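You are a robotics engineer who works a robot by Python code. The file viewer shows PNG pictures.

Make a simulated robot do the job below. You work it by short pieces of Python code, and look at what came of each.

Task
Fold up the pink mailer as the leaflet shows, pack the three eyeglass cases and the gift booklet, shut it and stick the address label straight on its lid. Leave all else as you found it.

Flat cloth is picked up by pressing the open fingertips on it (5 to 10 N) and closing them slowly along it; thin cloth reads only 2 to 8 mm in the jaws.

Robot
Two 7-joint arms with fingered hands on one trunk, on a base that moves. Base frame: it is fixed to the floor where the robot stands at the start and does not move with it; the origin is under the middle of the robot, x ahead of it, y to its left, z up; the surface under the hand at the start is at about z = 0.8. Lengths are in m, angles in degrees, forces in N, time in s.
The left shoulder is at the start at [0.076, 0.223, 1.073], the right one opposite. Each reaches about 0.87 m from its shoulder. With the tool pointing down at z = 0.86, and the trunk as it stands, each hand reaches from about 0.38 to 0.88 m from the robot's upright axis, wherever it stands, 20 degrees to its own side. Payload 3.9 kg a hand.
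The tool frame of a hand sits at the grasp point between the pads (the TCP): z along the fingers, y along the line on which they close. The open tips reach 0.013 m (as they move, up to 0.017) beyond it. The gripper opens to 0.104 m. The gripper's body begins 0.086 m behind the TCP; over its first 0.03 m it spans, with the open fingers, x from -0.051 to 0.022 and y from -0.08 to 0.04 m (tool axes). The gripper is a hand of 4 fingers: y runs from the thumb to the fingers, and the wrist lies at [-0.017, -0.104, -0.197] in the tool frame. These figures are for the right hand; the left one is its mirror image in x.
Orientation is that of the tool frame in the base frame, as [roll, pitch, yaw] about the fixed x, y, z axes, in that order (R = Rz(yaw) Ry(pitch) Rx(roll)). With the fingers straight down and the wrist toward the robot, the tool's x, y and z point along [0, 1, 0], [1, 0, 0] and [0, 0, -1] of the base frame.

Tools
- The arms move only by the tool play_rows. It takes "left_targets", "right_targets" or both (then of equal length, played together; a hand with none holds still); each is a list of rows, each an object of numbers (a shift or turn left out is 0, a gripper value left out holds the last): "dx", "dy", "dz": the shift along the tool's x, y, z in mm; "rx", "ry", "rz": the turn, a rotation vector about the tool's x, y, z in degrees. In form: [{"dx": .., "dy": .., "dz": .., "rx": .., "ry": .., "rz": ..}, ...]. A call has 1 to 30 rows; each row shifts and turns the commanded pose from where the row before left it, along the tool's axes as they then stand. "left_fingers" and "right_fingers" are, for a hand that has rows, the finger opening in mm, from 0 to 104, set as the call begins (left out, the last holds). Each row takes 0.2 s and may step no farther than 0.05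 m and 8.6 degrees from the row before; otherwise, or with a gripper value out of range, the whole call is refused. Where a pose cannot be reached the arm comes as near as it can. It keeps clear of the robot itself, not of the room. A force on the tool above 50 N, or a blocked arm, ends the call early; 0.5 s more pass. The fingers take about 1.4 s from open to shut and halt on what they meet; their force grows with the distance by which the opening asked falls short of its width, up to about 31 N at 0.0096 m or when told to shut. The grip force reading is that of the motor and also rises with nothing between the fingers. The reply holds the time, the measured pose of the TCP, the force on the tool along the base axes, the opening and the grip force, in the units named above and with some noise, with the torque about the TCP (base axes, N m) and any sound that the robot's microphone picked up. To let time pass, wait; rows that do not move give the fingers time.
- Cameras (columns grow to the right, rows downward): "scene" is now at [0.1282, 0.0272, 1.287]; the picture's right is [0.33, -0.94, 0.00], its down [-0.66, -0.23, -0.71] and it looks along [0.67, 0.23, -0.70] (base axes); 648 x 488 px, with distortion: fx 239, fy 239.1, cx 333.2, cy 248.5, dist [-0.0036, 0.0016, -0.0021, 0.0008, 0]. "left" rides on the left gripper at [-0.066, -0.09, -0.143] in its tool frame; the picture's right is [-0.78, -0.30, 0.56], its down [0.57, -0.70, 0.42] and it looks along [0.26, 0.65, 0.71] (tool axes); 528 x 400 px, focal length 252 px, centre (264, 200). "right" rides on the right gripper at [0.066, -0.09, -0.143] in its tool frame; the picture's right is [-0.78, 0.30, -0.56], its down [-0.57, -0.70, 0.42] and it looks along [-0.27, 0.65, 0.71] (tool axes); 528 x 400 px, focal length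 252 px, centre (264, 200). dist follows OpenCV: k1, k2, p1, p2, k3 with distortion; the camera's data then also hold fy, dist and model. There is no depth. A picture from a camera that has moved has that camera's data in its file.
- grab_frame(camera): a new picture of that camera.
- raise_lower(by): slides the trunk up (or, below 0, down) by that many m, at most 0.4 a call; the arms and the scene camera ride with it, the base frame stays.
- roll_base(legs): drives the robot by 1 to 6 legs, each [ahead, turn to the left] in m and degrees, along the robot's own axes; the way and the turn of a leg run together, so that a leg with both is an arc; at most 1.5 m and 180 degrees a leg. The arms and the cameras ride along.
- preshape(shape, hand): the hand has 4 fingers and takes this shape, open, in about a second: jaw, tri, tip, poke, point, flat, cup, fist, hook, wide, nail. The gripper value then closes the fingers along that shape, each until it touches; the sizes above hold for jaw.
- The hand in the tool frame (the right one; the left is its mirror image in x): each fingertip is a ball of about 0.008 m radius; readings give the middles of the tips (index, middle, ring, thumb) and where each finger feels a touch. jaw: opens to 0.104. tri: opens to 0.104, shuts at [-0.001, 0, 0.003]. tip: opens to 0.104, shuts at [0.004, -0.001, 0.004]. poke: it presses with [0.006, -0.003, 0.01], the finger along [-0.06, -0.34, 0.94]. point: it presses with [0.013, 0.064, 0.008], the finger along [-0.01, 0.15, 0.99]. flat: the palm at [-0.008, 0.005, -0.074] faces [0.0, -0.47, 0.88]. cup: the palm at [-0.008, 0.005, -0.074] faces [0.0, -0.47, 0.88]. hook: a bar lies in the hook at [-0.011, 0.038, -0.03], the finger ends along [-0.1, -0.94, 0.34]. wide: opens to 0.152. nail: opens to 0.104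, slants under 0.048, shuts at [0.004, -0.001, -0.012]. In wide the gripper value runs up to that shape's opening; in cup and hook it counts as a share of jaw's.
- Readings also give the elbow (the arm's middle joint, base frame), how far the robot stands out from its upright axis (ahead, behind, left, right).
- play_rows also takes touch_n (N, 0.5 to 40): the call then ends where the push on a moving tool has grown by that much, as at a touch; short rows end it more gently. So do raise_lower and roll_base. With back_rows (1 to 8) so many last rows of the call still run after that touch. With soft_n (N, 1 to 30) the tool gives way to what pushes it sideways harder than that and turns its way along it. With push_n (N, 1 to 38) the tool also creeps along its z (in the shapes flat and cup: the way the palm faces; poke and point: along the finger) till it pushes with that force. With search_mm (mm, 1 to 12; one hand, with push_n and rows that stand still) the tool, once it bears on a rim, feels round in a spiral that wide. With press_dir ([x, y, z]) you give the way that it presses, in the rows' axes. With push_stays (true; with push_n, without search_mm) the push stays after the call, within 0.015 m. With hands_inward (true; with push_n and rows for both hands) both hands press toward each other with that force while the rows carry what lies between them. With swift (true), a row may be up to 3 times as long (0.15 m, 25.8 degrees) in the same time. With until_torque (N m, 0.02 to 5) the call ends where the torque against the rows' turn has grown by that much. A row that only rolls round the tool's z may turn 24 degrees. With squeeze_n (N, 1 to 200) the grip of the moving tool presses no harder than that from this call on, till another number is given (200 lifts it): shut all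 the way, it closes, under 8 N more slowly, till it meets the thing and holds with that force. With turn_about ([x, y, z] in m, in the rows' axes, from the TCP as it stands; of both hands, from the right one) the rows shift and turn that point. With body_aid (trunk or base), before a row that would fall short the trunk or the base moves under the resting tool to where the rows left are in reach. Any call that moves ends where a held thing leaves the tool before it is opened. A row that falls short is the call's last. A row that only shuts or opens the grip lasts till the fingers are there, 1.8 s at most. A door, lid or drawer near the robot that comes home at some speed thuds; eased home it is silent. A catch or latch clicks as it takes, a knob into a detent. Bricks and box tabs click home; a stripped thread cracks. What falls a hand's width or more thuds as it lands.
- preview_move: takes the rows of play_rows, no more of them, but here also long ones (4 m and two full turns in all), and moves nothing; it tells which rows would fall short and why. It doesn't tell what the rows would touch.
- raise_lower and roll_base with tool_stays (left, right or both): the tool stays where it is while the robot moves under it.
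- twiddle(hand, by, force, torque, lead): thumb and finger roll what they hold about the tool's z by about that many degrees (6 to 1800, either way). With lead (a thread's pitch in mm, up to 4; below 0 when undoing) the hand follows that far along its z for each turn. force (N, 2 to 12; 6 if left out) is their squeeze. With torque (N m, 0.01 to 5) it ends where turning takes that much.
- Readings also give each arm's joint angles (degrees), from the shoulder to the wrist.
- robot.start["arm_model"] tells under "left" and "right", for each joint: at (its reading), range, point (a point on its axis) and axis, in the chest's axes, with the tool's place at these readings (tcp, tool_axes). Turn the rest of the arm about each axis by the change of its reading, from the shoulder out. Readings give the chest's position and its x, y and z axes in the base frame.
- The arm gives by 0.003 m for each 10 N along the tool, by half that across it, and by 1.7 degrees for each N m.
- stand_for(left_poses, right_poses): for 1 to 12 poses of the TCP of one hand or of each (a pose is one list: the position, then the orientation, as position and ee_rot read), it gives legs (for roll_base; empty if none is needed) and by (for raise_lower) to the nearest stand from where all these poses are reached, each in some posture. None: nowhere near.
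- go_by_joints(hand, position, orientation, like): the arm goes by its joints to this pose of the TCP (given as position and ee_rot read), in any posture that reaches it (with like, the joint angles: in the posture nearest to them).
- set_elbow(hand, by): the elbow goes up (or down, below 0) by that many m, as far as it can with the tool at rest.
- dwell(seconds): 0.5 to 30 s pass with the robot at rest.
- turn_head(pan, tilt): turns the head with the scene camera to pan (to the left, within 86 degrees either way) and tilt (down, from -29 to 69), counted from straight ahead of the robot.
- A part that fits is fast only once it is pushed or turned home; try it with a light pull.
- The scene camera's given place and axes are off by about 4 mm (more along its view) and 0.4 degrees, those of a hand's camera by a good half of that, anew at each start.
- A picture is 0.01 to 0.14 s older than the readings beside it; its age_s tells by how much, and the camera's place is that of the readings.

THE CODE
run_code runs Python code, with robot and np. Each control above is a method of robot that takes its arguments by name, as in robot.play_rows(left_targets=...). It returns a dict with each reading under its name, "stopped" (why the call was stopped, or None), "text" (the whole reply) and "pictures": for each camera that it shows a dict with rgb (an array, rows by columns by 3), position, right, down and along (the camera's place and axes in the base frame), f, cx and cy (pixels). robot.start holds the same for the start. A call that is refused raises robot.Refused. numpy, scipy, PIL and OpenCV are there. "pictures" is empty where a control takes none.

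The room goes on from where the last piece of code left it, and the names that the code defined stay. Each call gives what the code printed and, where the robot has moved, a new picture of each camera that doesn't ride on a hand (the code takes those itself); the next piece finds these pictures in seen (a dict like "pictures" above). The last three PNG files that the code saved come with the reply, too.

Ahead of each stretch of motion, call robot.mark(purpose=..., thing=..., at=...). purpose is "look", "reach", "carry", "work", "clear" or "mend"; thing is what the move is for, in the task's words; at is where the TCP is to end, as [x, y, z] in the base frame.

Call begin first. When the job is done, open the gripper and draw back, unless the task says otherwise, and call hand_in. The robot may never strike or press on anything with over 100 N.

Request:
begin()

```text
The code runs in /workdir/runs/start0.
t: 0.0
left_position: [0.4647, 0.3903, 1.0844]
left_ee_rot: [179.9, -0.1, 90.0]
left_force: [0.2, -0.4, 0.2]
left_moment: [0.01, -0.02, 0.01]
left_grip_width: 0.1034
left_gripper_force: 0.1
left_shape: jaw
left_fingertips: [[-0.0122, 0.059, 0.0025], [0.0115, 0.0601, 0.0038], [0.0354, 0.0602, 0.0006], [0.0, -0.0603, 0.001]]
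left_joint angles: [17.3, 72.8, 27.4, 125.3, 77.9, -105.2, 31.0]
left_elbow: [0.1475, 0.4987, 1.0145]
right_position: [0.5059, -0.0087, 1.0419]
right_ee_rot: [180.0, 0.1, 89.9]
right_force: [-1.1, 0.4, 0.6]
right_moment: [-0.01, 0.0, -0.02]
right_grip_width: 0.1036
right_gripper_force: 0.0
right_shape: jaw
right_fingertips: [[0.0121, 0.0586, 0.0028], [-0.0108, 0.06, 0.0035], [-0.0356, 0.0591, -0.0004], [0.0003, -0.0603, 0.0019]]
right_joint angles: [90.9, 52.9, -53.8, 105.1, -109.0, 96.4, -112.4]
right_elbow: [0.3398, -0.3533, 1.1582]
trunk travel left (down, up): [-0.525, 0.415]
robot x, y, heading: [0.0, 0.0001, 0.0]
stands out: [0.583, 0.235, 0.575, 0.423]
chest position: [0.0002, 0.0004, 1.0717]
chest axes: [[1.0, 0.0, -0.0002], [0.0, 1.0, -0.0001], [0.0002, 0.0001, 1.0]]
head pan, tilt: [19.1, 44.6]
at 0 s; pictures: scene
```

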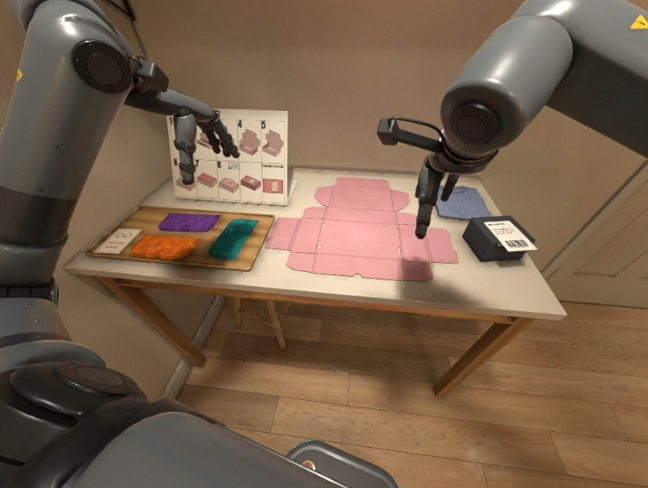

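```python
from PIL import Image
import cv2, json
print(robot.start.keys())
print(robot.start['arm_model'])
print([m for m in dir(robot) if not m.startswith('_')])
P={}
for c in ['scene','left','right']:
    r=robot.grab_frame(camera=c)
    p=r['pictures'][c]; P[c]=p
    print({k:v for k,v in p.items() if k!='rgb'})
    im=Image.fromarray(p['rgb']); im=im.resize((im.width*2,im.height*2),Image.LANCZOS); im.save(f'{c}.png')
```

```text
dict_keys(['stopped', 'text', 't', 'left_position', 'left_ee_rot', 'left_force', 'left_moment', 'left_grip_width', 'left_gripper_force', 'left_shape', 'left_fingertips', 'left_joint angles', 'left_elbow', 'right_position', 'right_ee_rot', 'right_force', 'right_moment', 'right_grip_width', 'right_gripper_force', 'right_shape', 'right_fingertips', 'right_joint angles', 'right_elbow', 'trunk travel left (down, up)', 'robot x, y, heading', 'stands out', 'chest position', 'chest axes', 'head pan, tilt', 'pictures', 'arm_model'])
{'left': {'at': [17.29, 72.85, 27.41, 125.32, 77.89, -105.23, 30.96], 'range': [[-66.0, 170.0], [-23.0, 147.0], [-147.0, 147.0], [2.0, 144.0], [-164.0, 164.0], [-115.0, 115.0], [-172.0, 172.0]], 'point': [[0.0698, 0.1534, 0.0001], [0.0759, 0.2227, 0.001], [0.0905, 0.3049, -0.0225], [0.1463, 0.4987, -0.0571], [0.2178, 0.4686, 0.0252], [0.3596, 0.4062, 0.2083], [0.3927, 0.4062, 0.1643]], 'axis': [[0.0, -0.9553, -0.2956], [0.9548, -0.0879, 0.2841], [-0.1677, -0.948, 0.2704], [0.6575, -0.312, -0.6858], [-0.5024, 0.4968, -0.7076], [-0.411, -0.8573, -0.3101], [-0.602, -0.0002, 0.7985]], 'slides': [False, False, False, False, False, False, False], 'tcp': [0.4641, 0.3895, 0.0117], 'tool_axes': [[0.0003, 1.0, 0.0005], [1.0, -0.0003, 0.0003], [0.0003, 0.0005, -1.0]]}, 'right': {'at': [90.85, 52.94, -53.75, 105.09, -108.99, 96.41, -112.41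], 'range': [[-66.0, 170.0], [-23.0, 147.0], [-147.0, 147.0], [2.0, 144.0], [-164.0, 164.0], [-115.0, 115.0], [-172.0, 172.0]], 'point': [[0.0698, -0.1537, 0.0001], [0.0904, -0.217, 0.02], [0.1608, -0.2651, 0.036], [0.3388, -0.3535, 0.0845], [0.3914, -0.263, 0.1274], [0.4004, -0.0267, 0.1666], [0.4335, -0.0267, 0.1227]], 'axis': [[0.0, -0.9554, 0.2954], [0.015, -0.2954, -0.9553], [0.8114, -0.5547, 0.1843], [-0.3575, -0.2217, 0.9072], [0.2352, 0.9187, 0.3172], [-0.7383, 0.3812, -0.5565], [0.6019, 0.0001, -0.7986]], 'slides': [False, False, False, False, False, False, False], 'tcp': [0.5049, -0.0098, -0.0299], 'tool_axes': [[-0.0002, 1.0, 0.0], [1.0, 0.0002, 0.0001], [0.0001, 0.0, -1.0]]}}
['Refused', 'start']
{'position': array([0.1282, 0.0272, 1.287 ]), 'right': array([ 3.277e-01, -9.448e-01,  1.000e-04]), 'down': array([-0.6632, -0.23  , -0.7122]), 'along': array([ 0.6729,  0.2333, -0.702 ]), 'f': 239.0, 'cx': 333.2, 'cy': 248.5, 'fy': 239.1, 'dist': array([-0.0036,  0.0016, -0.0021,  0.0008,  0.    ]), 'model': 'radial', 'age_s': 0.033}
{'position': array([0.375 , 0.3235, 1.2277]), 'right': array([-0.2967, -0.7759, -0.5567]), 'down': array([-0.7011,  0.5728, -0.4247]), 'along': array([ 0.6484,  0.2643, -0.714 ]), 'f': 251.9, 'cx': 264.0, 'cy': 200.0, 'age_s': 0.027}
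{'position': array([0.4156, 0.0574, 1.1848]), 'right': array([ 0.296 , -0.7752,  0.5581]), 'down': array([-0.7016, -0.573 , -0.4237]), 'along': array([ 0.6482, -0.2661, -0.7134]), 'f': 251.9, 'cx': 264.0, 'cy': 200.0, 'age_s': 0.04}
at 0 s; pictures: scene.png, left.png, right.png
```

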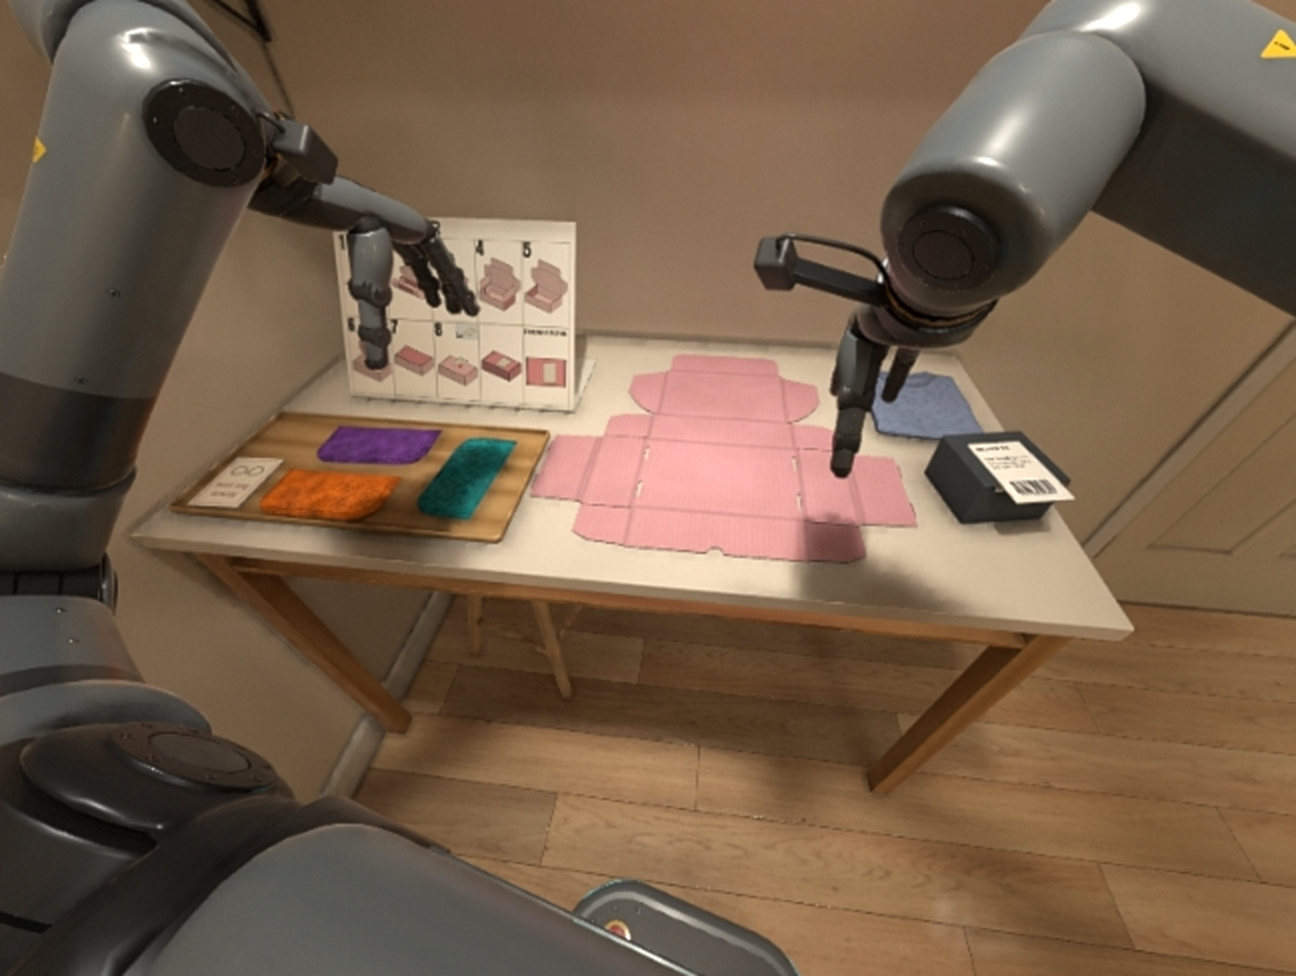

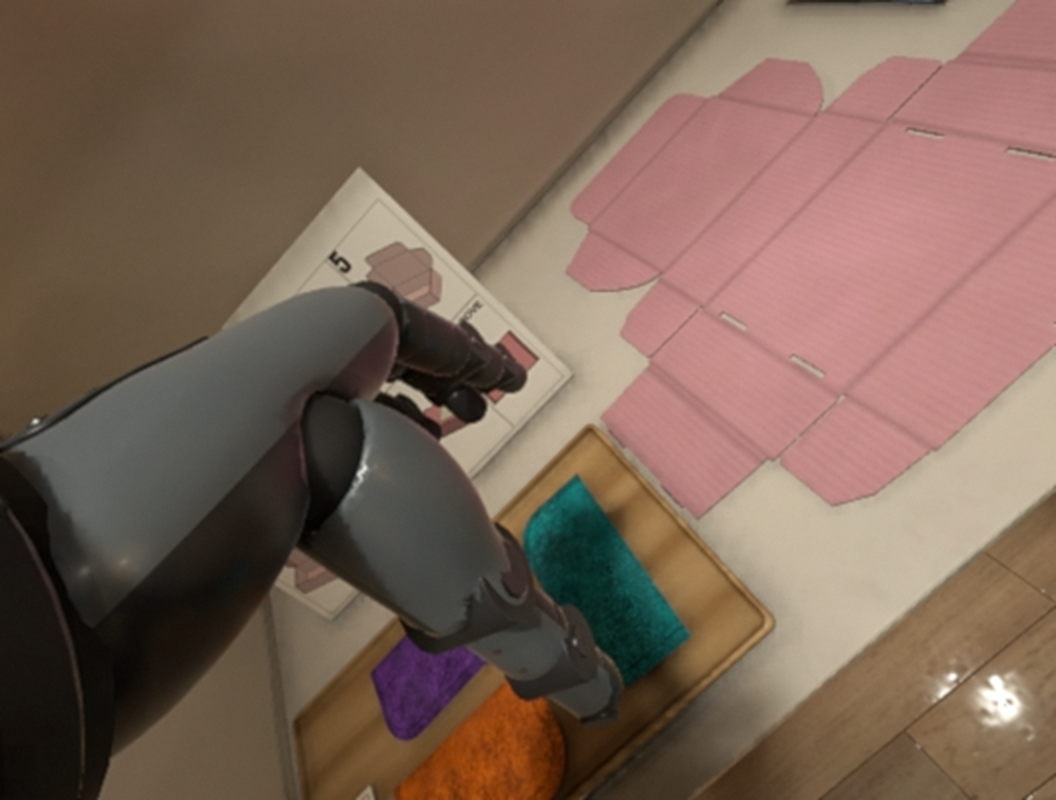

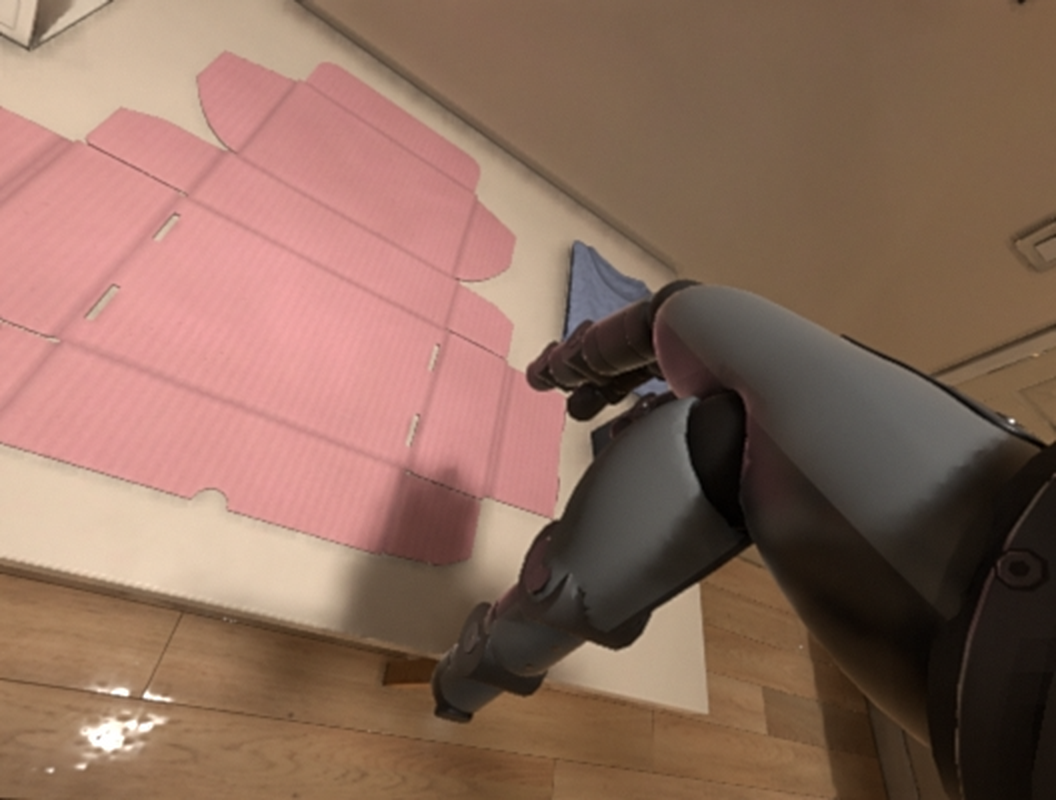

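```python
from scipy.spatial.transform import Rotation as Rot
import time
def cam_axes(p): return np.array(p['position']),np.array(p['right']),np.array(p['down']),np.array(p['along'])
def proj(p,X):
    X=np.asarray(X,float); o,r,d,a=cam_axes(p)
    V=X-o; z=V@a; x=V@r/z; y=V@d/z
    if 'dist' in p and p['dist'] is not None:
        k1,k2,p1,p2,k3=p['dist']; r2=x*x+y*y; k=1+k1*r2+k2*r2*r2+k3*r2**3
        x,y=x*k+2*p1*x*y+p2*(r2+2*x*x), y*k+p1*(r2+2*y*y)+2*p2*x*y
    return np.stack([p['f']*x+p['cx'], p.get('fy',p['f'])*y+p['cy']],-1)
def ray(p,u,v):
    o,r,d,a=cam_axes(p)
    x=(u-p['cx'])/p['f']; y=(v-p['cy'])/p.get('fy',p['f'])
    if 'dist' in p and p['dist'] is not None:
        k1,k2,p1,p2,k3=p['dist']; x0,y0=x,y
        for i in range(10):
            r2=x*x+y*y; k=1+k1*r2+k2*r2*r2+k3*r2**3
            x,y=(x0-(2*p1*x*y+p2*(r2+2*x*x)))/k,(y0-(p1*(r2+2*y*y)+2*p2*x*y))/k
    w=a+x*r+y*d
    return o,w/np.linalg.norm(w)
def hit(p,u,v,z):
    o,w=ray(p,u,v); return o+w*(z-o[2])/w[2]
def tri(obs):
    A=np.zeros((3,3));b=np.zeros(3)
    for p,u,v in obs:
        o,w=ray(p,u,v); M=np.eye(3)-np.outer(w,w); A+=M; b+=M@o
    X=np.linalg.solve(A,b)
    return X,[np.round(proj(p,X)-[u,v],1).tolist() for p,u,v in obs]
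def ortho(p,z,xr,yr,res=0.001,grid=0.05,fn=None):
    xs=np.arange(xr[1],xr[0],-res); ys=np.arange(yr[1],yr[0],-res)
    X=np.stack(list(np.meshgrid(xs,ys,indexing='ij'))+[np.full((len(xs),len(ys)),z)],-1)
    uv=proj(p,X).astype(np.float32)
    im=cv2.remap(p['rgb'],uv[...,0],uv[...,1],cv2.INTER_CUBIC)
    im=np.ascontiguousarray(im)
    if grid:
        for x in np.arange(np.ceil(xr[0]/grid)*grid,xr[1],grid):
            r=int(round((xr[1]-x)/res)); cv2.line(im,(0,r),(12,r),(0,0,255),1); cv2.putText(im,f'{x:.2f}',(14,r+4),0,0.4,(0,0,255),1)
            for y in np.arange(np.ceil(yr[0]/grid)*grid,yr[1],grid):
                c=int(round((yr[1]-y)/res)); cv2.drawMarker(im,(c,r),(0,0,255),cv2.MARKER_CROSS,5,1)
        for y in np.arange(np.ceil(yr[0]/grid)*grid,yr[1],grid):
            c=int(round((yr[1]-y)/res)); cv2.line(im,(c,0),(c,12),(0,0,255),1); cv2.putText(im,f'{y:.2f}',(c-14,24),0,0.4,(0,0,255),1)
    if fn: Image.fromarray(im).save(fn)
    return im
def crop(p,u0,v0,u1,v1,s=4,fn='crop.png'):
    im=Image.fromarray(p['rgb'] if isinstance(p,dict) else p).crop((u0,v0,u1,v1)); im=im.resize((im.width*s,im.height*s),Image.LANCZOS); im.save(fn)
def grab(c,n=1):
    ps=[robot.grab_frame(camera=c)['pictures'][c] for i in range(n)]
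    p=dict(ps[-1]); p['rgb']=np.mean([q['rgb'].astype(float) for q in ps],0).round().astype(np.uint8); return p
P={c:grab(c,6) for c in ['scene','left','right']}
P0=dict(P)
crop(P['scene'],155,95,305,215,8,'a.png')
ortho(P['scene'],0.8,(0.35,1.1),(-0.45,0.85),0.001,fn='b.png')
print(tri([(P['left'],1000/2,150/2),(P['right'],0,0)]))
```

```text
(array([0.51737918, 0.18677152, 1.05218126]), [[-11.8, -18.8], [-23.9, 21.6]])
at 0 s; pictures: a.png, b.png
```

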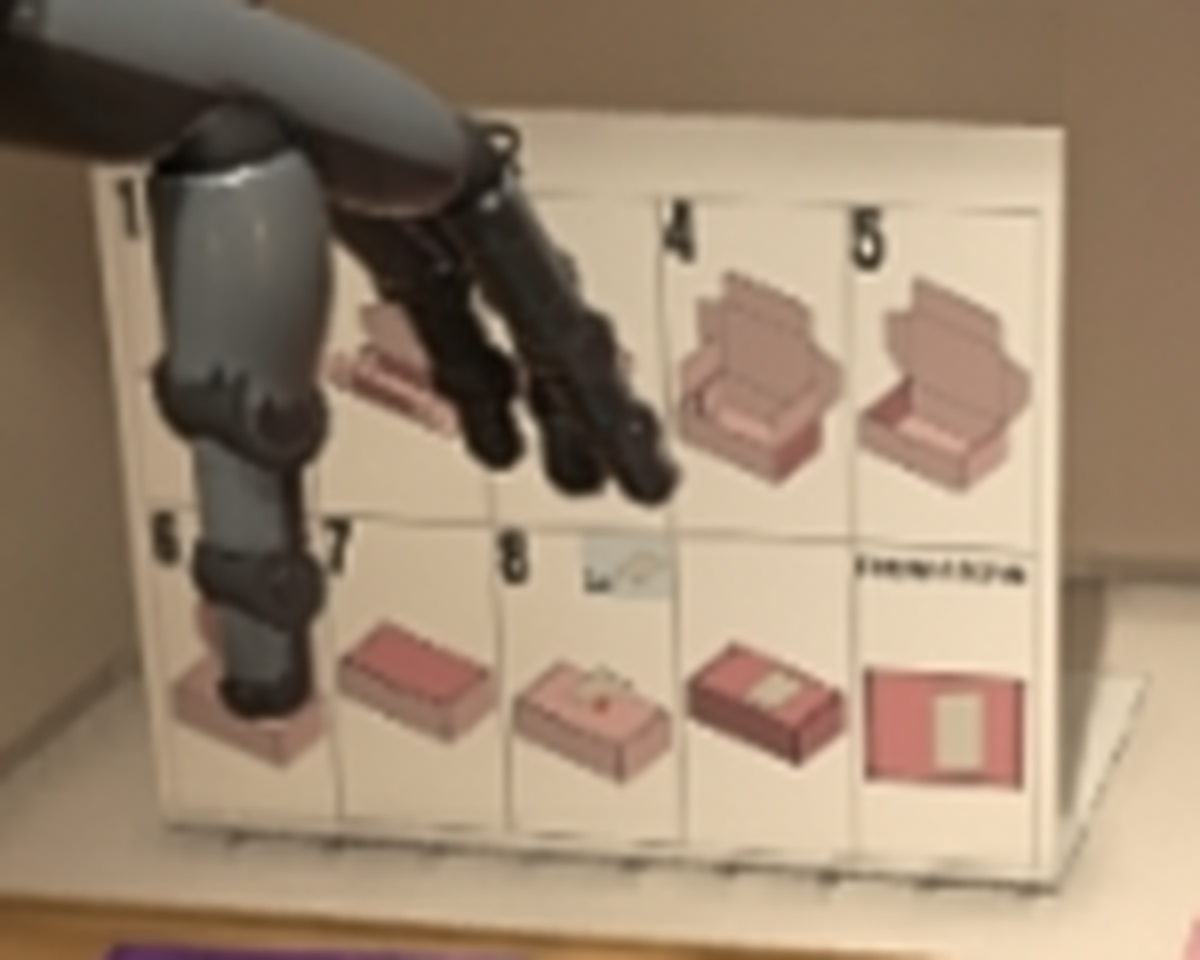

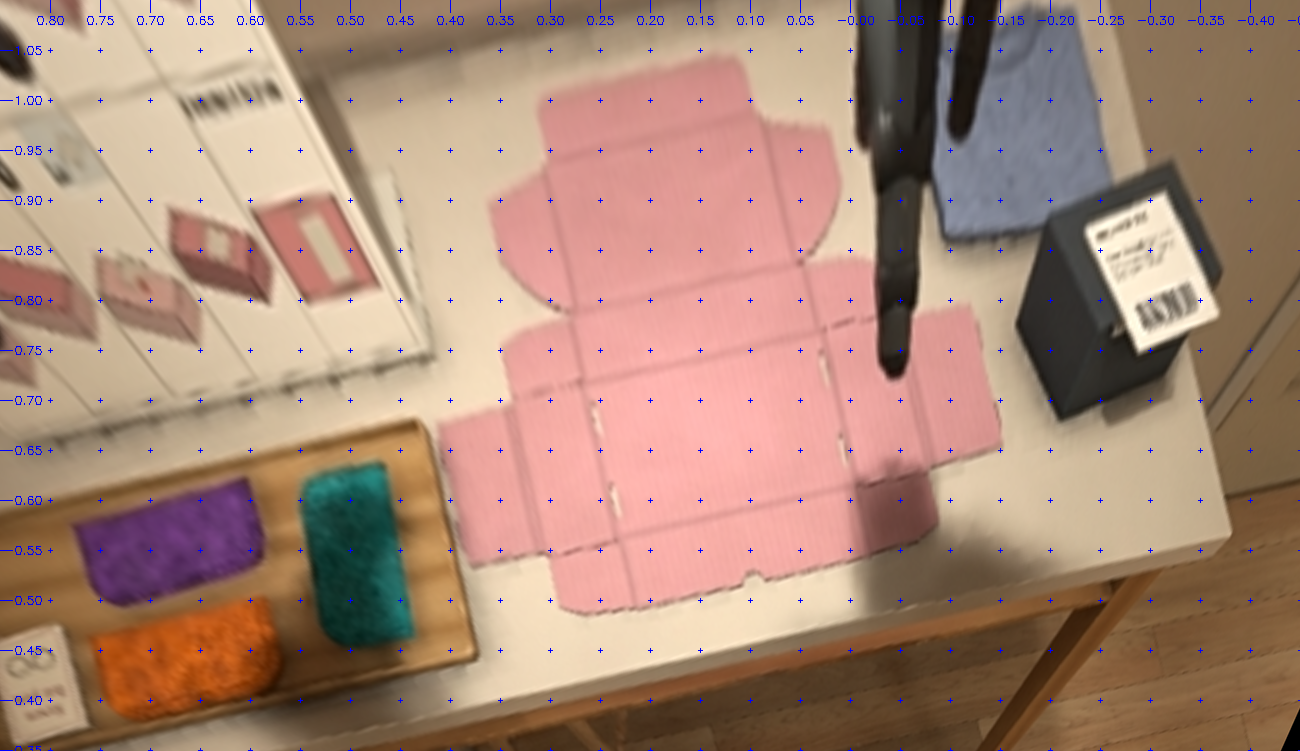

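```python
ortho(P['left'],0.8,(0.42,1.1),(-0.2,0.6),0.0007,fn='a.png')
ortho(P['right'],0.8,(0.42,1.1),(-0.3,0.5),0.0007,fn='b.png')
```

```text
at 0 s; pictures: a.png, b.png
```

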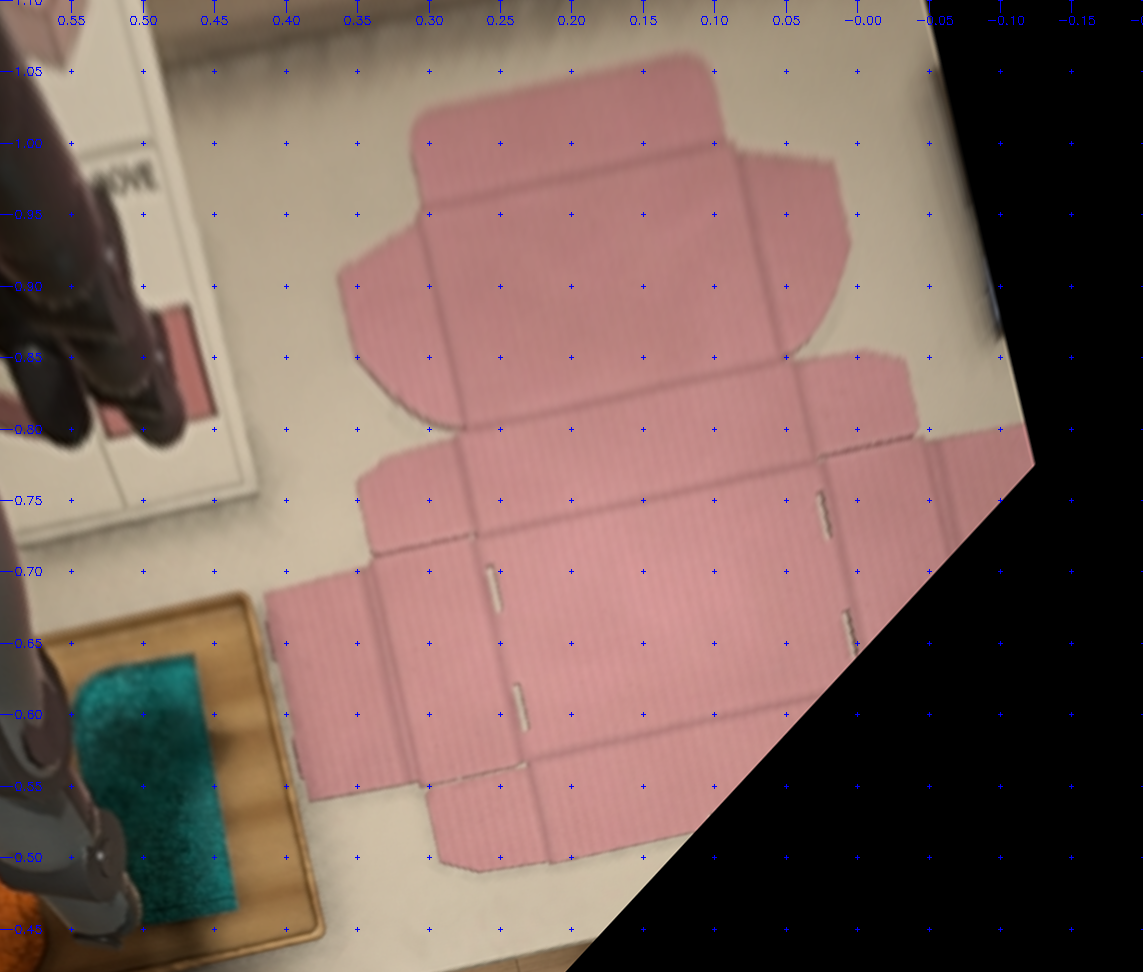

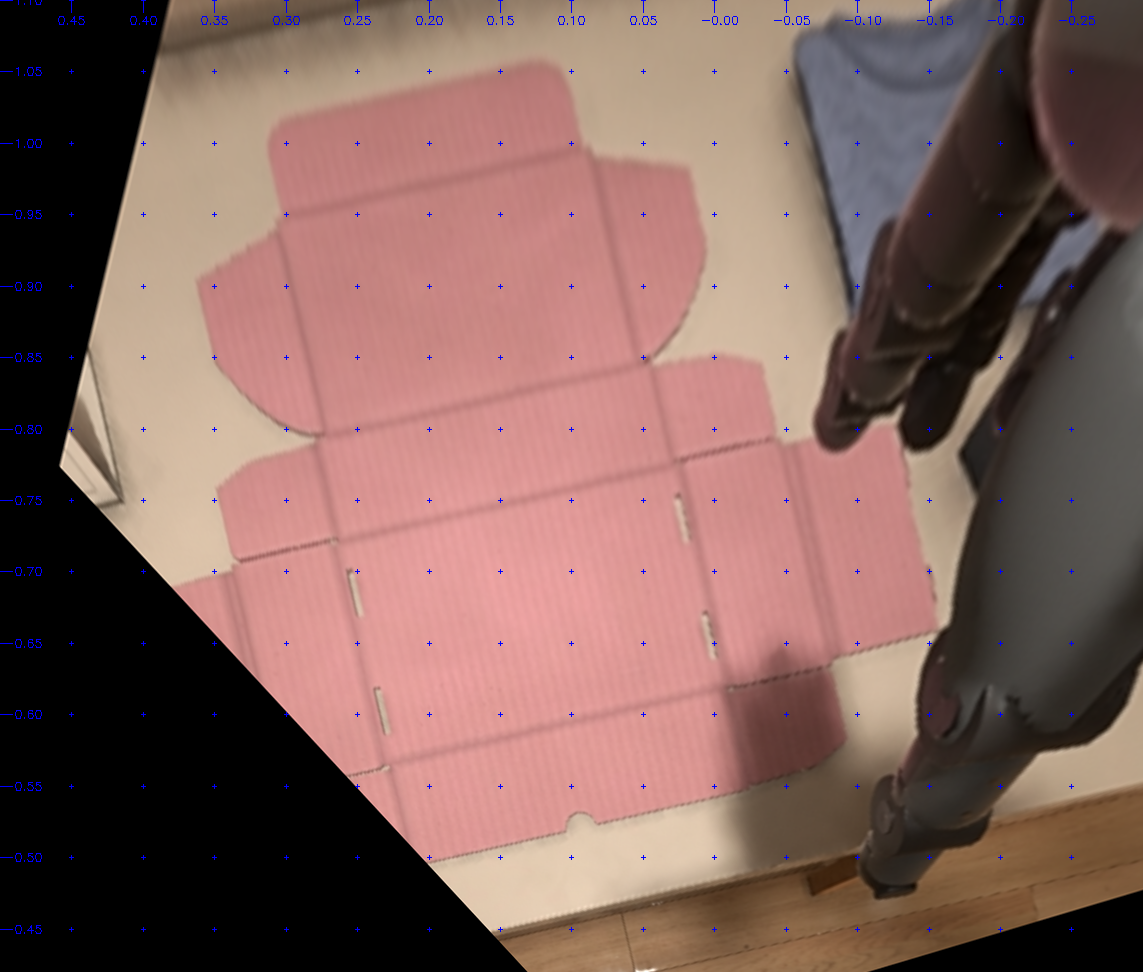

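```python
crop(P['left'],270,150,500,290,6,'a.png')
crop(P['right'],0,100,300,300,5,'b.png')
crop(P['scene'],255,165,545,295,5,'c.png')
```

```text
at 0 s; pictures: a.png, b.png, c.png
```

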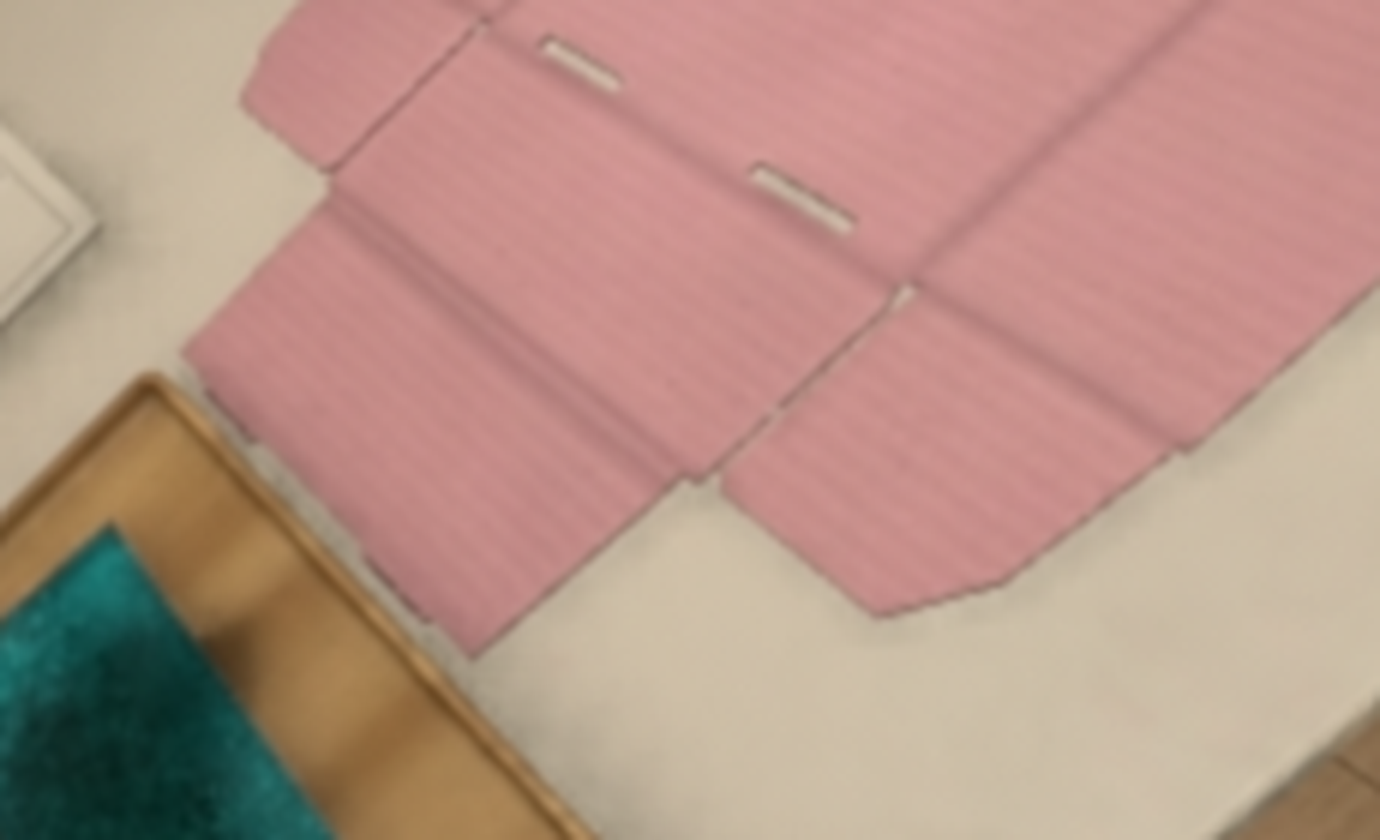

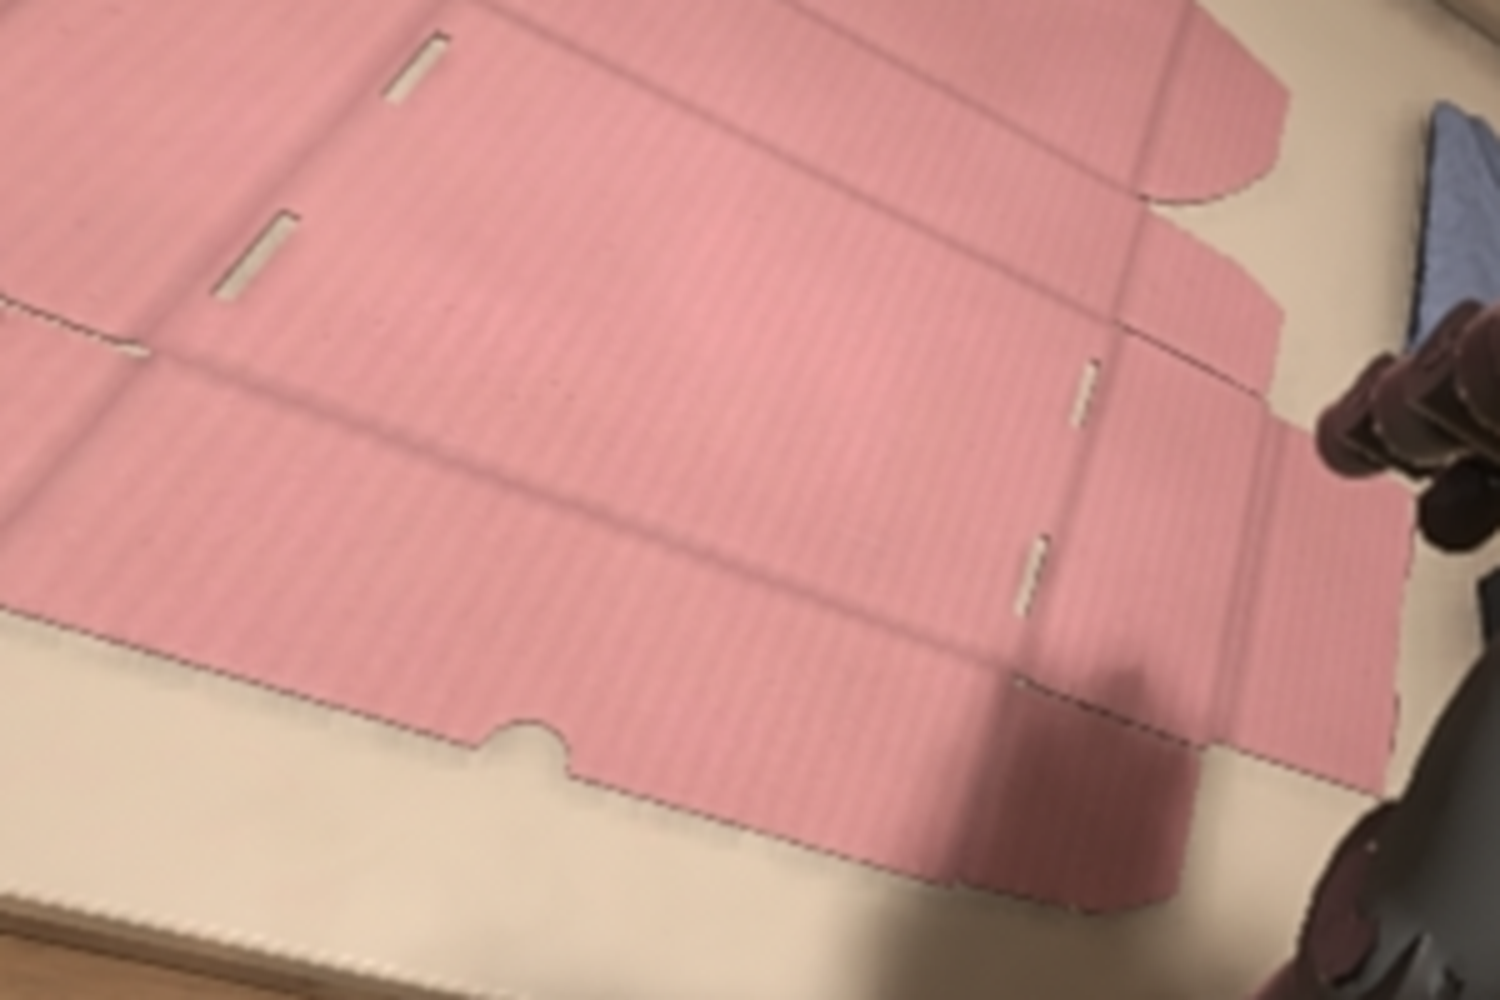

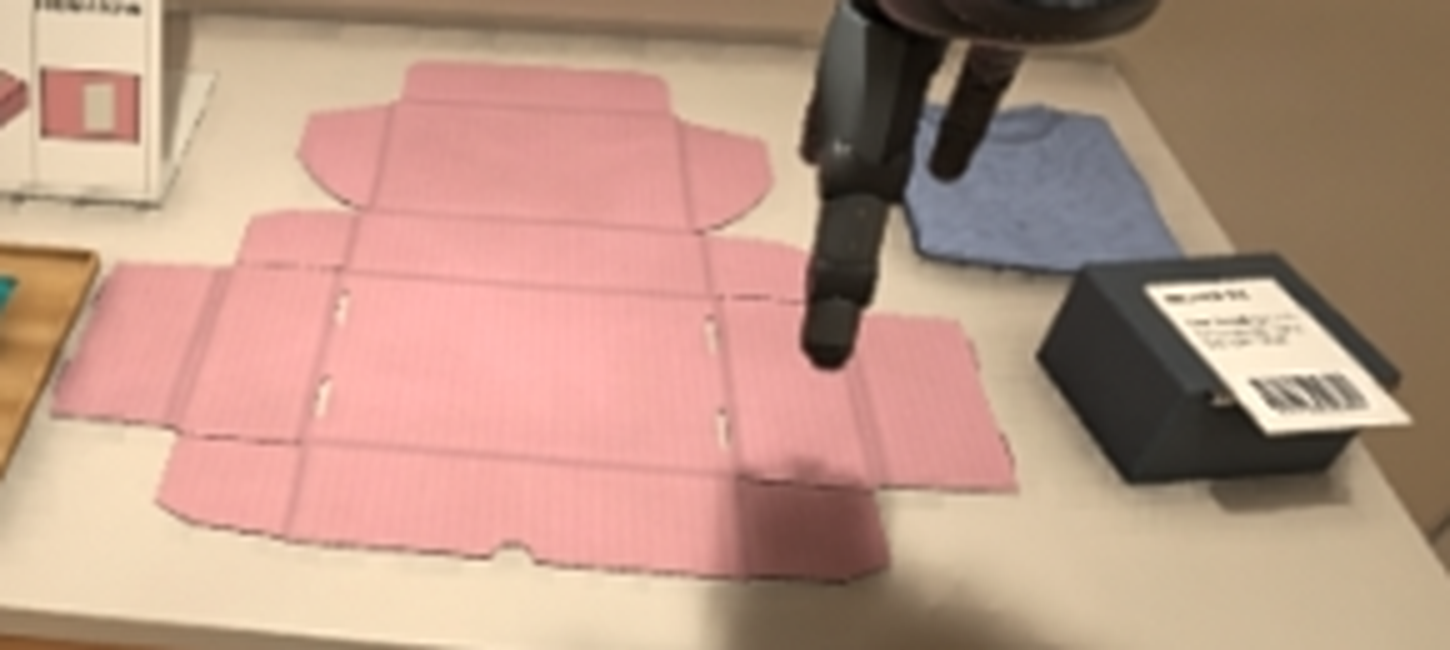

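```python
def pink(im):
    f=im.astype(np.float32); return (f[...,0]-f[...,1])/(f[...,0]+f[...,1]+1)
def patch(p,x,y,z,h=0.016,res=0.0005):
    return ortho(p,z,(x-h,x+h),(y-h,y+h),res,grid=0)[:int(2*h/res)-1,:int(2*h/res)-1]
def match(pa,pb,x,y,z=0.8):
    A=pink(patch(pa,x,y,z,0.014)); B=pink(patch(pb,x,y,z,0.034))
    r=cv2.matchTemplate(B,A,cv2.TM_CCOEFF_NORMED); _,m,_,l=cv2.minMaxLoc(r)
    dy=-(l[0]-40)*0.0005; dx=-(l[1]-40)*0.0005
    ua=proj(pa,[x,y,z]); ub=proj(pb,[x+dx,y+dy,z])
    X,e=tri([(pa,*ua),(pb,*ub)]); return np.round(X,4),round(m,2),e,(dx,dy)
pts={'slotLn':(0.603,0.234),'slotLf':(0.685,0.252),'slotRf':(0.737,0.022),'slotRn':(0.655,0.004),'tuckL':(1.012,0.305),'tuckR':(1.052,0.11),'wingL':(0.905,0.36),'wingR':(0.982,0.018),'lidLh':(0.793,0.278),'lidRh':(0.846,0.045),'earBL':(0.757,0.347),'earBR':(0.845,-0.033),'earBLs':(0.706,0.335),'earBRs':(0.792,-0.043),'lidLt':(0.945,0.303),'lidRt':(0.995,0.09),'fwL':(0.497,0.212),'notch':(0.527,0.093),'earFR':(0.58,-0.09),'sideRn':(0.657,-0.155),'sideRm':(0.635,-0.084)}
for k,(x,y) in pts.items():
    print(k,'R-L',*match(P['right'],P['left'],x,y),'  R-S',*match(P['right'],P['scene'],x,y))
for k,(x,y) in {'sideLn':(0.54,0.383),'sideLf':(0.684,0.414),'sideLm':(0.548,0.304),'earFL':(0.497,0.29)}.items():
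    print(k,'L-S',*match(P['left'],P['scene'],x,y))
```

```text
slotLn R-L [0.6057 0.2362 0.7957] 0.98 [[0.2, -0.3], [0.2, 0.2]] (0.001, 0.003)   R-S [0.6084 0.2397 0.7893] 0.9 [[-0.5, -0.5], [0.2, 0.1]] (-0.0045000000000000005, 0.002)
slotLf R-L [0.6895 0.2545 0.7962] 0.97 [[0.5, -0.8], [0.5, 0.6]] (0.0035, 0.003)   R-S [0.6949 0.2595 0.7862] 0.91 [[-0.2, -0.3], [0.1, 0.1]] (-0.0055, 0.0015)
slotRf R-L [0.7392 0.0218 0.798 ] 0.98 [[0.1, -0.2], [0.1, 0.2]] (0.001, 0.001)   R-S [0.7482 0.0226 0.7857] 0.96 [[-0.9, -0.3], [0.6, -0.1]] (-0.0075, 0.0025)
slotRn R-L [0.6606 0.0033 0.7947] 0.94 [[0.6, -1.0], [0.9, 0.9]] (0.0045000000000000005, 0.0025)   R-S [0.6605 0.0049 0.7898] 0.95 [[-1.3, -0.4], [0.8, -0.1]] (-0.006500000000000001, 0.0035)
tuckL R-L [1.0134 0.3052 0.8012] 1.0 [[0.4, -0.7], [0.4, 0.5]] (0.006500000000000001, 0.0)   R-S [1.0609 0.3247 0.7675] 0.98 [[0.1, 0.5], [-0.1, -0.2]] (-0.011, 0.0)
tuckR R-L [1.0536 0.1101 0.8007] 1.0 [[0.3, -0.5], [0.3, 0.5]] (0.0055, -0.001)   R-S [1.1388 0.1192 0.7471] 0.99 [[-0.6, -0.4], [0.5, -0.0]] (-0.013000000000000001, 0.002)
wingL R-L [0.9093 0.362  0.799 ] 0.99 [[0.5, -0.8], [0.4, 0.6]] (0.006, 0.002)   R-S [0.9218 0.37   0.786 ] 0.97 [[0.1, 0.5], [-0.1, -0.2]] (-0.006500000000000001, -0.0005)
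wingR R-L [0.9825 0.018  0.8011] 1.0 [[0.3, -0.4], [0.2, 0.4]] (0.004, -0.0015)   R-S [1.0045 0.0186 0.783 ] 0.99 [[-1.0, -0.1], [0.7, -0.3]] (-0.01, 0.003)
lidLh R-L [0.7966 0.2795 0.7987] 0.98 [[0.5, -0.7], [0.4, 0.6]] (0.0045000000000000005, 0.0015)   R-S [0.8191 0.294  0.7741] 0.92 [[-0.3, -0.5], [0.2, 0.2]] (-0.008, 0.0035)
lidRh R-L [0.8512 0.0449 0.7967] 0.98 [[0.3, -0.4], [0.2, 0.4]] (0.003, 0.0015)   R-S [0.8708 0.0456 0.7773] 0.95 [[-0.6, -0.2], [0.4, -0.0]] (-0.009000000000000001, 0.001)
earBL R-L [0.7611 0.3495 0.7979] 1.0 [[0.5, -0.9], [0.5, 0.6]] (0.0045000000000000005, 0.0025)   R-S [0.767  0.3555 0.7887] 0.97 [[0.0, 0.0], [-0.0, -0.0]] (-0.0045000000000000005, 0.001)
earBR R-L [ 0.8466 -0.0332  0.7997] 1.0 [[0.2, -0.3], [0.2, 0.4]] (0.0025, -0.0005)   R-S [ 0.8537 -0.0329  0.7903] 0.92 [[-1.1, -0.1], [0.7, -0.3]] (-0.008, 0.0035)
earBLs R-L [0.7109 0.3386 0.7962] 0.98 [[0.6, -0.9], [0.5, 0.6]] (0.004, 0.0035)   R-S [0.7162 0.345  0.7867] 0.96 [[-0.2, -0.3], [0.1, 0.1]] (-0.005, 0.002)
earBRs R-L [ 0.7948 -0.0436  0.7982] 0.99 [[0.2, -0.3], [0.2, 0.3]] (0.002, 0.0005)   R-S [ 0.7385 -0.0274  0.8535] 0.7 [[-0.9, -0.1], [0.6, -0.2]] (0.02, 0.0105)
lidLt R-L [0.9503 0.305  0.7982] 1.0 [[0.4, -0.6], [0.3, 0.5]] (0.0055, 0.002)   R-S [0.9781 0.3179 0.7752] 0.98 [[0.1, 0.4], [-0.1, -0.2]] (-0.009000000000000001, 0.0)
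lidRt R-L [0.997  0.0901 0.8   ] 1.0 [[0.3, -0.4], [0.2, 0.4]] (0.004, -0.0005)   R-S [1.0519 0.0952 0.7616] 0.99 [[-0.7, -0.3], [0.5, -0.0]] (-0.0115, 0.002)
fwL R-L [0.4988 0.2176 0.7855] 0.48 [[-0.9, 0.9], [-0.8, -0.7]] (-0.0035, 0.009000000000000001)   R-S [0.4888 0.1929 0.8357] 0.62 [[4.2, 3.0], [-1.5, -0.9]] (0.0185, -0.011)
notch R-L [0.5173 0.091  0.8167] 1.0 [[-2.4, 3.3], [-3.6, -2.4]] (-0.009000000000000001, -0.011)   R-S [0.5293 0.0955 0.7917] 0.99 [[-1.2, -0.6], [0.6, 0.1]] (-0.0045000000000000005, 0.003)
earFR R-L [ 0.6085 -0.1045  0.7608] 0.0 [[2.2, -5.8], [8.6, 3.4]] (0.02, 0.02)   R-S [ 0.5813 -0.0896  0.7944] 0.99 [[-1.4, -0.1], [1.0, -0.2]] (-0.0055, 0.004)
sideRn R-L [ 0.699  -0.183   0.7517] 0.0 [[1.9, -4.2], [5.9, 3.3]] (0.02, 0.02)   R-S [ 0.6614 -0.1579  0.7907] 0.7 [[-1.0, 0.0], [0.7, -0.3]] (-0.0075, 0.0025)
sideRm R-L [ 0.6711 -0.1     0.7571] 0.0 [[2.1, -4.7], [5.9, 3.5]] (0.02, 0.02)   R-S [ 0.6395 -0.0856  0.7902] 0.97 [[-1.1, -0.1], [0.7, -0.2]] (-0.007, 0.0025)
sideLn L-S [0.5413 0.3849 0.7929] 0.96 [[-0.0, 0.9], [0.5, -0.3]] (-0.006, -0.0025)
sideLf L-S [0.6857 0.4166 0.7935] 0.98 [[0.1, 1.3], [0.6, -0.5]] (-0.009000000000000001, -0.002)
sideLm L-S [0.5484 0.305  0.794 ] 0.96 [[0.0, 1.4], [0.6, -0.5]] (-0.007, -0.0015)
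earFL L-S [0.4972 0.2905 0.795 ] 0.99 [[0.0, 1.0], [0.5, -0.3]] (-0.005, -0.0015)
at 0 s; pictures: none, as the robot has not moved
```

```python
AM=robot.start['arm_model']
def Rm(rpy): return Rot.from_euler('xyz',rpy,degrees=True).as_matrix()
def rpy(R): return Rot.from_matrix(R).as_euler('xyz',degrees=True)
def Rv(ax,deg): ax=np.asarray(ax,float); return Rot.from_rotvec(ax/np.linalg.norm(ax)*np.radians(deg)).as_matrix()
def fk(h,q):
    m=AM[h]; R=np.eye(3); t=np.zeros(3); pts=[];axs=[]
    for i in range(7):
        p=np.array(m['point'][i]); a=np.array(m['axis'][i])
        pts.append(R@p+t); axs.append(R@a/np.linalg.norm(a))
        Ri=Rv(a,q[i]-m['at'][i]); t=R@(p-Ri@p)+t; R=R@Ri
    return R@np.array(m['tcp'])+t, R@np.array(m['tool_axes']).T, np.array(pts), np.array(axs)
def ik(h,p,R,q0,it=80,marg=3):
    # chest frame
    rg=np.array(AM[h]['range']); q=np.array(q0,float)
    for k in range(it):
        pp,RR,pts,axs=fk(h,q)
        e=np.r_[p-pp,0.25*Rot.from_matrix(R@RR.T).as_rotvec()]
        J=np.vstack([np.cross(axs,pp-pts).T,0.25*axs.T])
        dq=J.T@np.linalg.solve(J@J.T+1e-4*np.eye(6),e)
        N=np.eye(7)-np.linalg.pinv(J)@J
        z=(q-rg.mean(1))/((rg[:,1]-rg[:,0])/2)
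        dq+=N@(-0.15*z**5)*(k<it-15)
        s=max(1,np.abs(dq).max()/0.25)
        q=np.clip(q+np.degrees(dq/s),rg[:,0]+marg,rg[:,1]-marg)
    pp,RR,pts,axs=fk(h,q)
    return q,np.linalg.norm(p-pp),np.degrees(np.linalg.norm(Rot.from_matrix(R@RR.T).as_rotvec())),pts
for h in ['left','right']:
    print(fk(h,robot.start[h+'_joint angles'])[:2])
S=dict(robot.start)
def upd(r):
    for k,v in r.items():
        if k!='pictures': S[k]=v
    return r
def pose(h): return np.array(S[h+'_position'],float),Rm(S[h+'_ee_rot'])
r=robot.preview_move(left_targets=[{'dx':-10}])
print(r['text'])
print(robot.stand_for(left_poses=[[0.55,0.2,0.82,180,0,103]],right_poses=[[0.55,0.0,0.82,180,0,103]]))
```

```text
(array([0.46427962, 0.38935025, 0.01157132]), array([[ 1.35753885e-04,  9.99999967e-01,  4.77554731e-04],
       [ 9.99999371e-01, -1.35003468e-04, -1.25657566e-03],
       [-1.25660096e-03,  4.77874707e-04, -9.99999266e-01]]))
(array([ 0.50475155, -0.00946617, -0.02996864]), array([[-1.02435492e-03,  9.99999371e-01,  5.09478411e-04],
       [ 9.99999322e-01,  1.02465454e-03, -5.88192111e-04],
       [-5.88693774e-04,  5.08875548e-04, -9.99999702e-01]]))
every row is in reach
left fingertips at the last pose, as now bent (base frame): [[0.523, 0.368, 1.081], [0.524, 0.391, 1.08], [0.524, 0.415, 1.084], [0.404, 0.38, 1.083]]
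{'stopped': None, 'text': 'legs: []\nby: 0.0', 'legs': [], 'by': 0.0, 'pictures': {}}
at 0 s; pictures: scene
```

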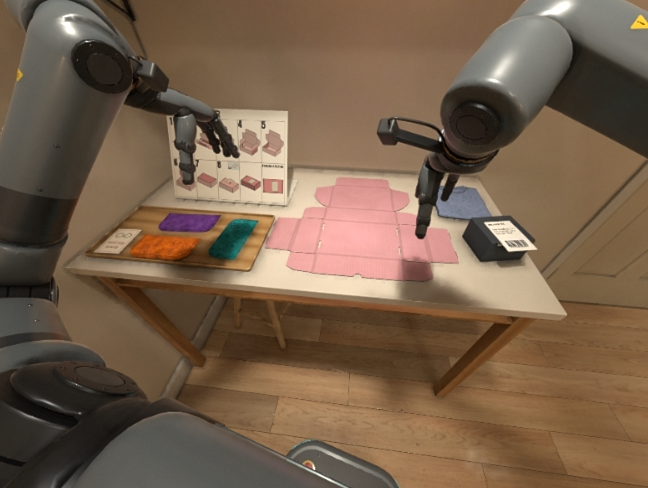

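```python
Rdown=Rm([180,0,90])
seeds=[[90.9,52.9,-53.8,105.1,-109,96.4,-112.4],[40,40,-20,100,-60,80,-40],[30,30,0,90,0,60,0],[60,60,-60,90,60,-60,60],[20,60,-20,110,-70,90,-30]]
def best(h,p,R,seeds=seeds):
    out=None; rg=np.array(AM[h]['range'])
    for s in seeds:
        q,ep,er,pts=ik(h,p,R,s,it=45)
        if ep<0.002 and er<1:
            m=np.minimum(q-rg[:,0],rg[:,1]-q).min()
            if out is None or m>out[0]: out=(m,q,pts)
            if m>20: break
    return out
t0=time.time()
for dz in [0,0.12,0.24]:
    print('dz',dz)
    for (x,y) in [(0.42,0.0),(0.58,0.05),(0.58,-0.25),(0.74,-0.1),(0.85,0)]:
        row=[]
        for yaw in [-90,-45,0,45,90,135]:
            o=best('right',np.array([x,y,0.81-1.072-dz]),Rv([0,0,1],yaw)@Rdown,seeds[:3])
            row.append('  -- ' if o is None else f'{o[0]:4.0f} ')
        print((x,y),''.join(row))
print(time.time()-t0)
```

```text
dz 0
(0.42, 0.0)   19   26   20   20   29   37 
(0.58, 0.05)   10   28   45   40   49   22 
(0.58, -0.25)   19   35   40   32   39   15 
(0.74, -0.1)   --   38   34   64   --   -- 
(0.85, 0)   --   --   --   --   --   -- 
dz 0.12
(0.42, 0.0)   20   28   23   27   40   40 
(0.58, 0.05)   --   33   35   50   47   -- 
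(0.58, -0.25)   26   32   35    8   44   19 
(0.74, -0.1)   --   17   34   48   --   -- 
(0.85, 0)   --   --   --   --   --   -- 
dz 0.24
(0.42, 0.0)   23   33   23   38   55   44 
(0.58, 0.05)   --   18   29   41   20   -- 
(0.58, -0.25)   36   26   22   33   27   -- 
(0.74, -0.1)   --   --   14   --   --   -- 
(0.85, 0)   --   --   --   --   --   -- 
7.163385629653931
at 0 s; pictures: none, as the robot has not moved
```

```python
robot.mark(purpose='reach',thing='pink mailer',at=[0.654,0.123,1.042])
r=upd(robot.roll_base(legs=[[0.16,13]]))
print(r['text'])
```

```text
t: 2.0
left_position: [0.5223, 0.5036, 1.0841]
left_ee_rot: [180.0, 0.1, 103.2]
left_force: [0.0, -0.3, 0.0]
left_moment: [0.01, -0.01, -0.02]
left_grip_width: 0.1034
left_gripper_force: 0.0
left_shape: jaw
left_fingertips: [[-0.0122, 0.059, 0.0025], [0.0115, 0.0601, 0.0038], [0.0354, 0.0602, 0.0006], [0.0, -0.0603, 0.001]]
left_joint angles: [17.3, 72.9, 27.4, 125.3, 77.9, -105.2, 31.0]
left_elbow: [0.1877, 0.5381, 1.0154]
right_position: [0.6532, 0.1218, 1.0429]
right_ee_rot: [-180.0, 0.0, 103.1]
right_force: [-0.8, 0.1, -0.4]
right_moment: [0.03, -0.01, 0.0]
right_grip_width: 0.1036
right_gripper_force: 0.1
right_shape: jaw
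right_fingertips: [[0.0121, 0.0586, 0.0028], [-0.0108, 0.06, 0.0035], [-0.0354, 0.0603, 0.0004], [0.0003, -0.0603, 0.0019]]
right_joint angles: [90.9, 53.0, -53.8, 105.1, -109.0, 96.4, -112.4]
right_elbow: [0.5684, -0.2503, 1.157]
trunk travel left (down, up): [-0.525, 0.415]
robot x, y, heading: [0.1567, 0.0178, 13.3]
stands out: [0.582, 0.241, 0.575, 0.423]
chest position: [0.1594, 0.0169, 1.0713]
chest axes: [[0.9741, 0.2262, 0.0006], [-0.2262, 0.9741, 0.0003], [-0.0005, -0.0004, 1.0]]
head pan, tilt: [19.1, 44.6]
at 2 s; pictures: scene
```

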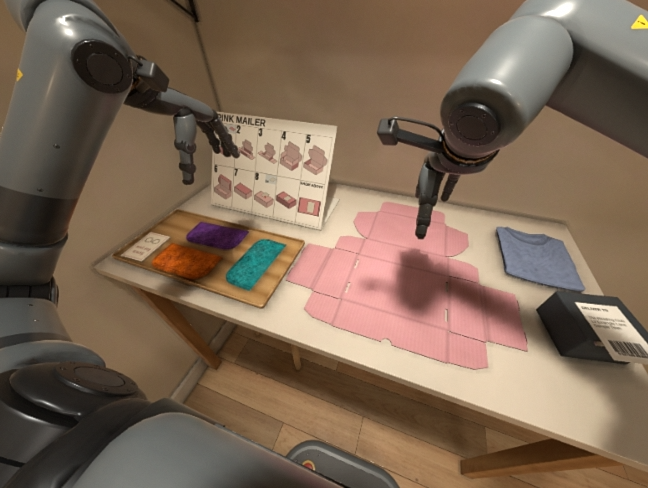

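```python
P={c:grab(c,10) for c in ['scene','left','right']}
P1=dict(P)
crop(P['scene'],200,105,345,235,9,'a.png')
crop(P['left'],0,0,528,400,2,'b.png')
crop(P['right'],0,0,528,400,2,'c.png')
```

```text
at 2 s; pictures: a.png, b.png, c.png
```

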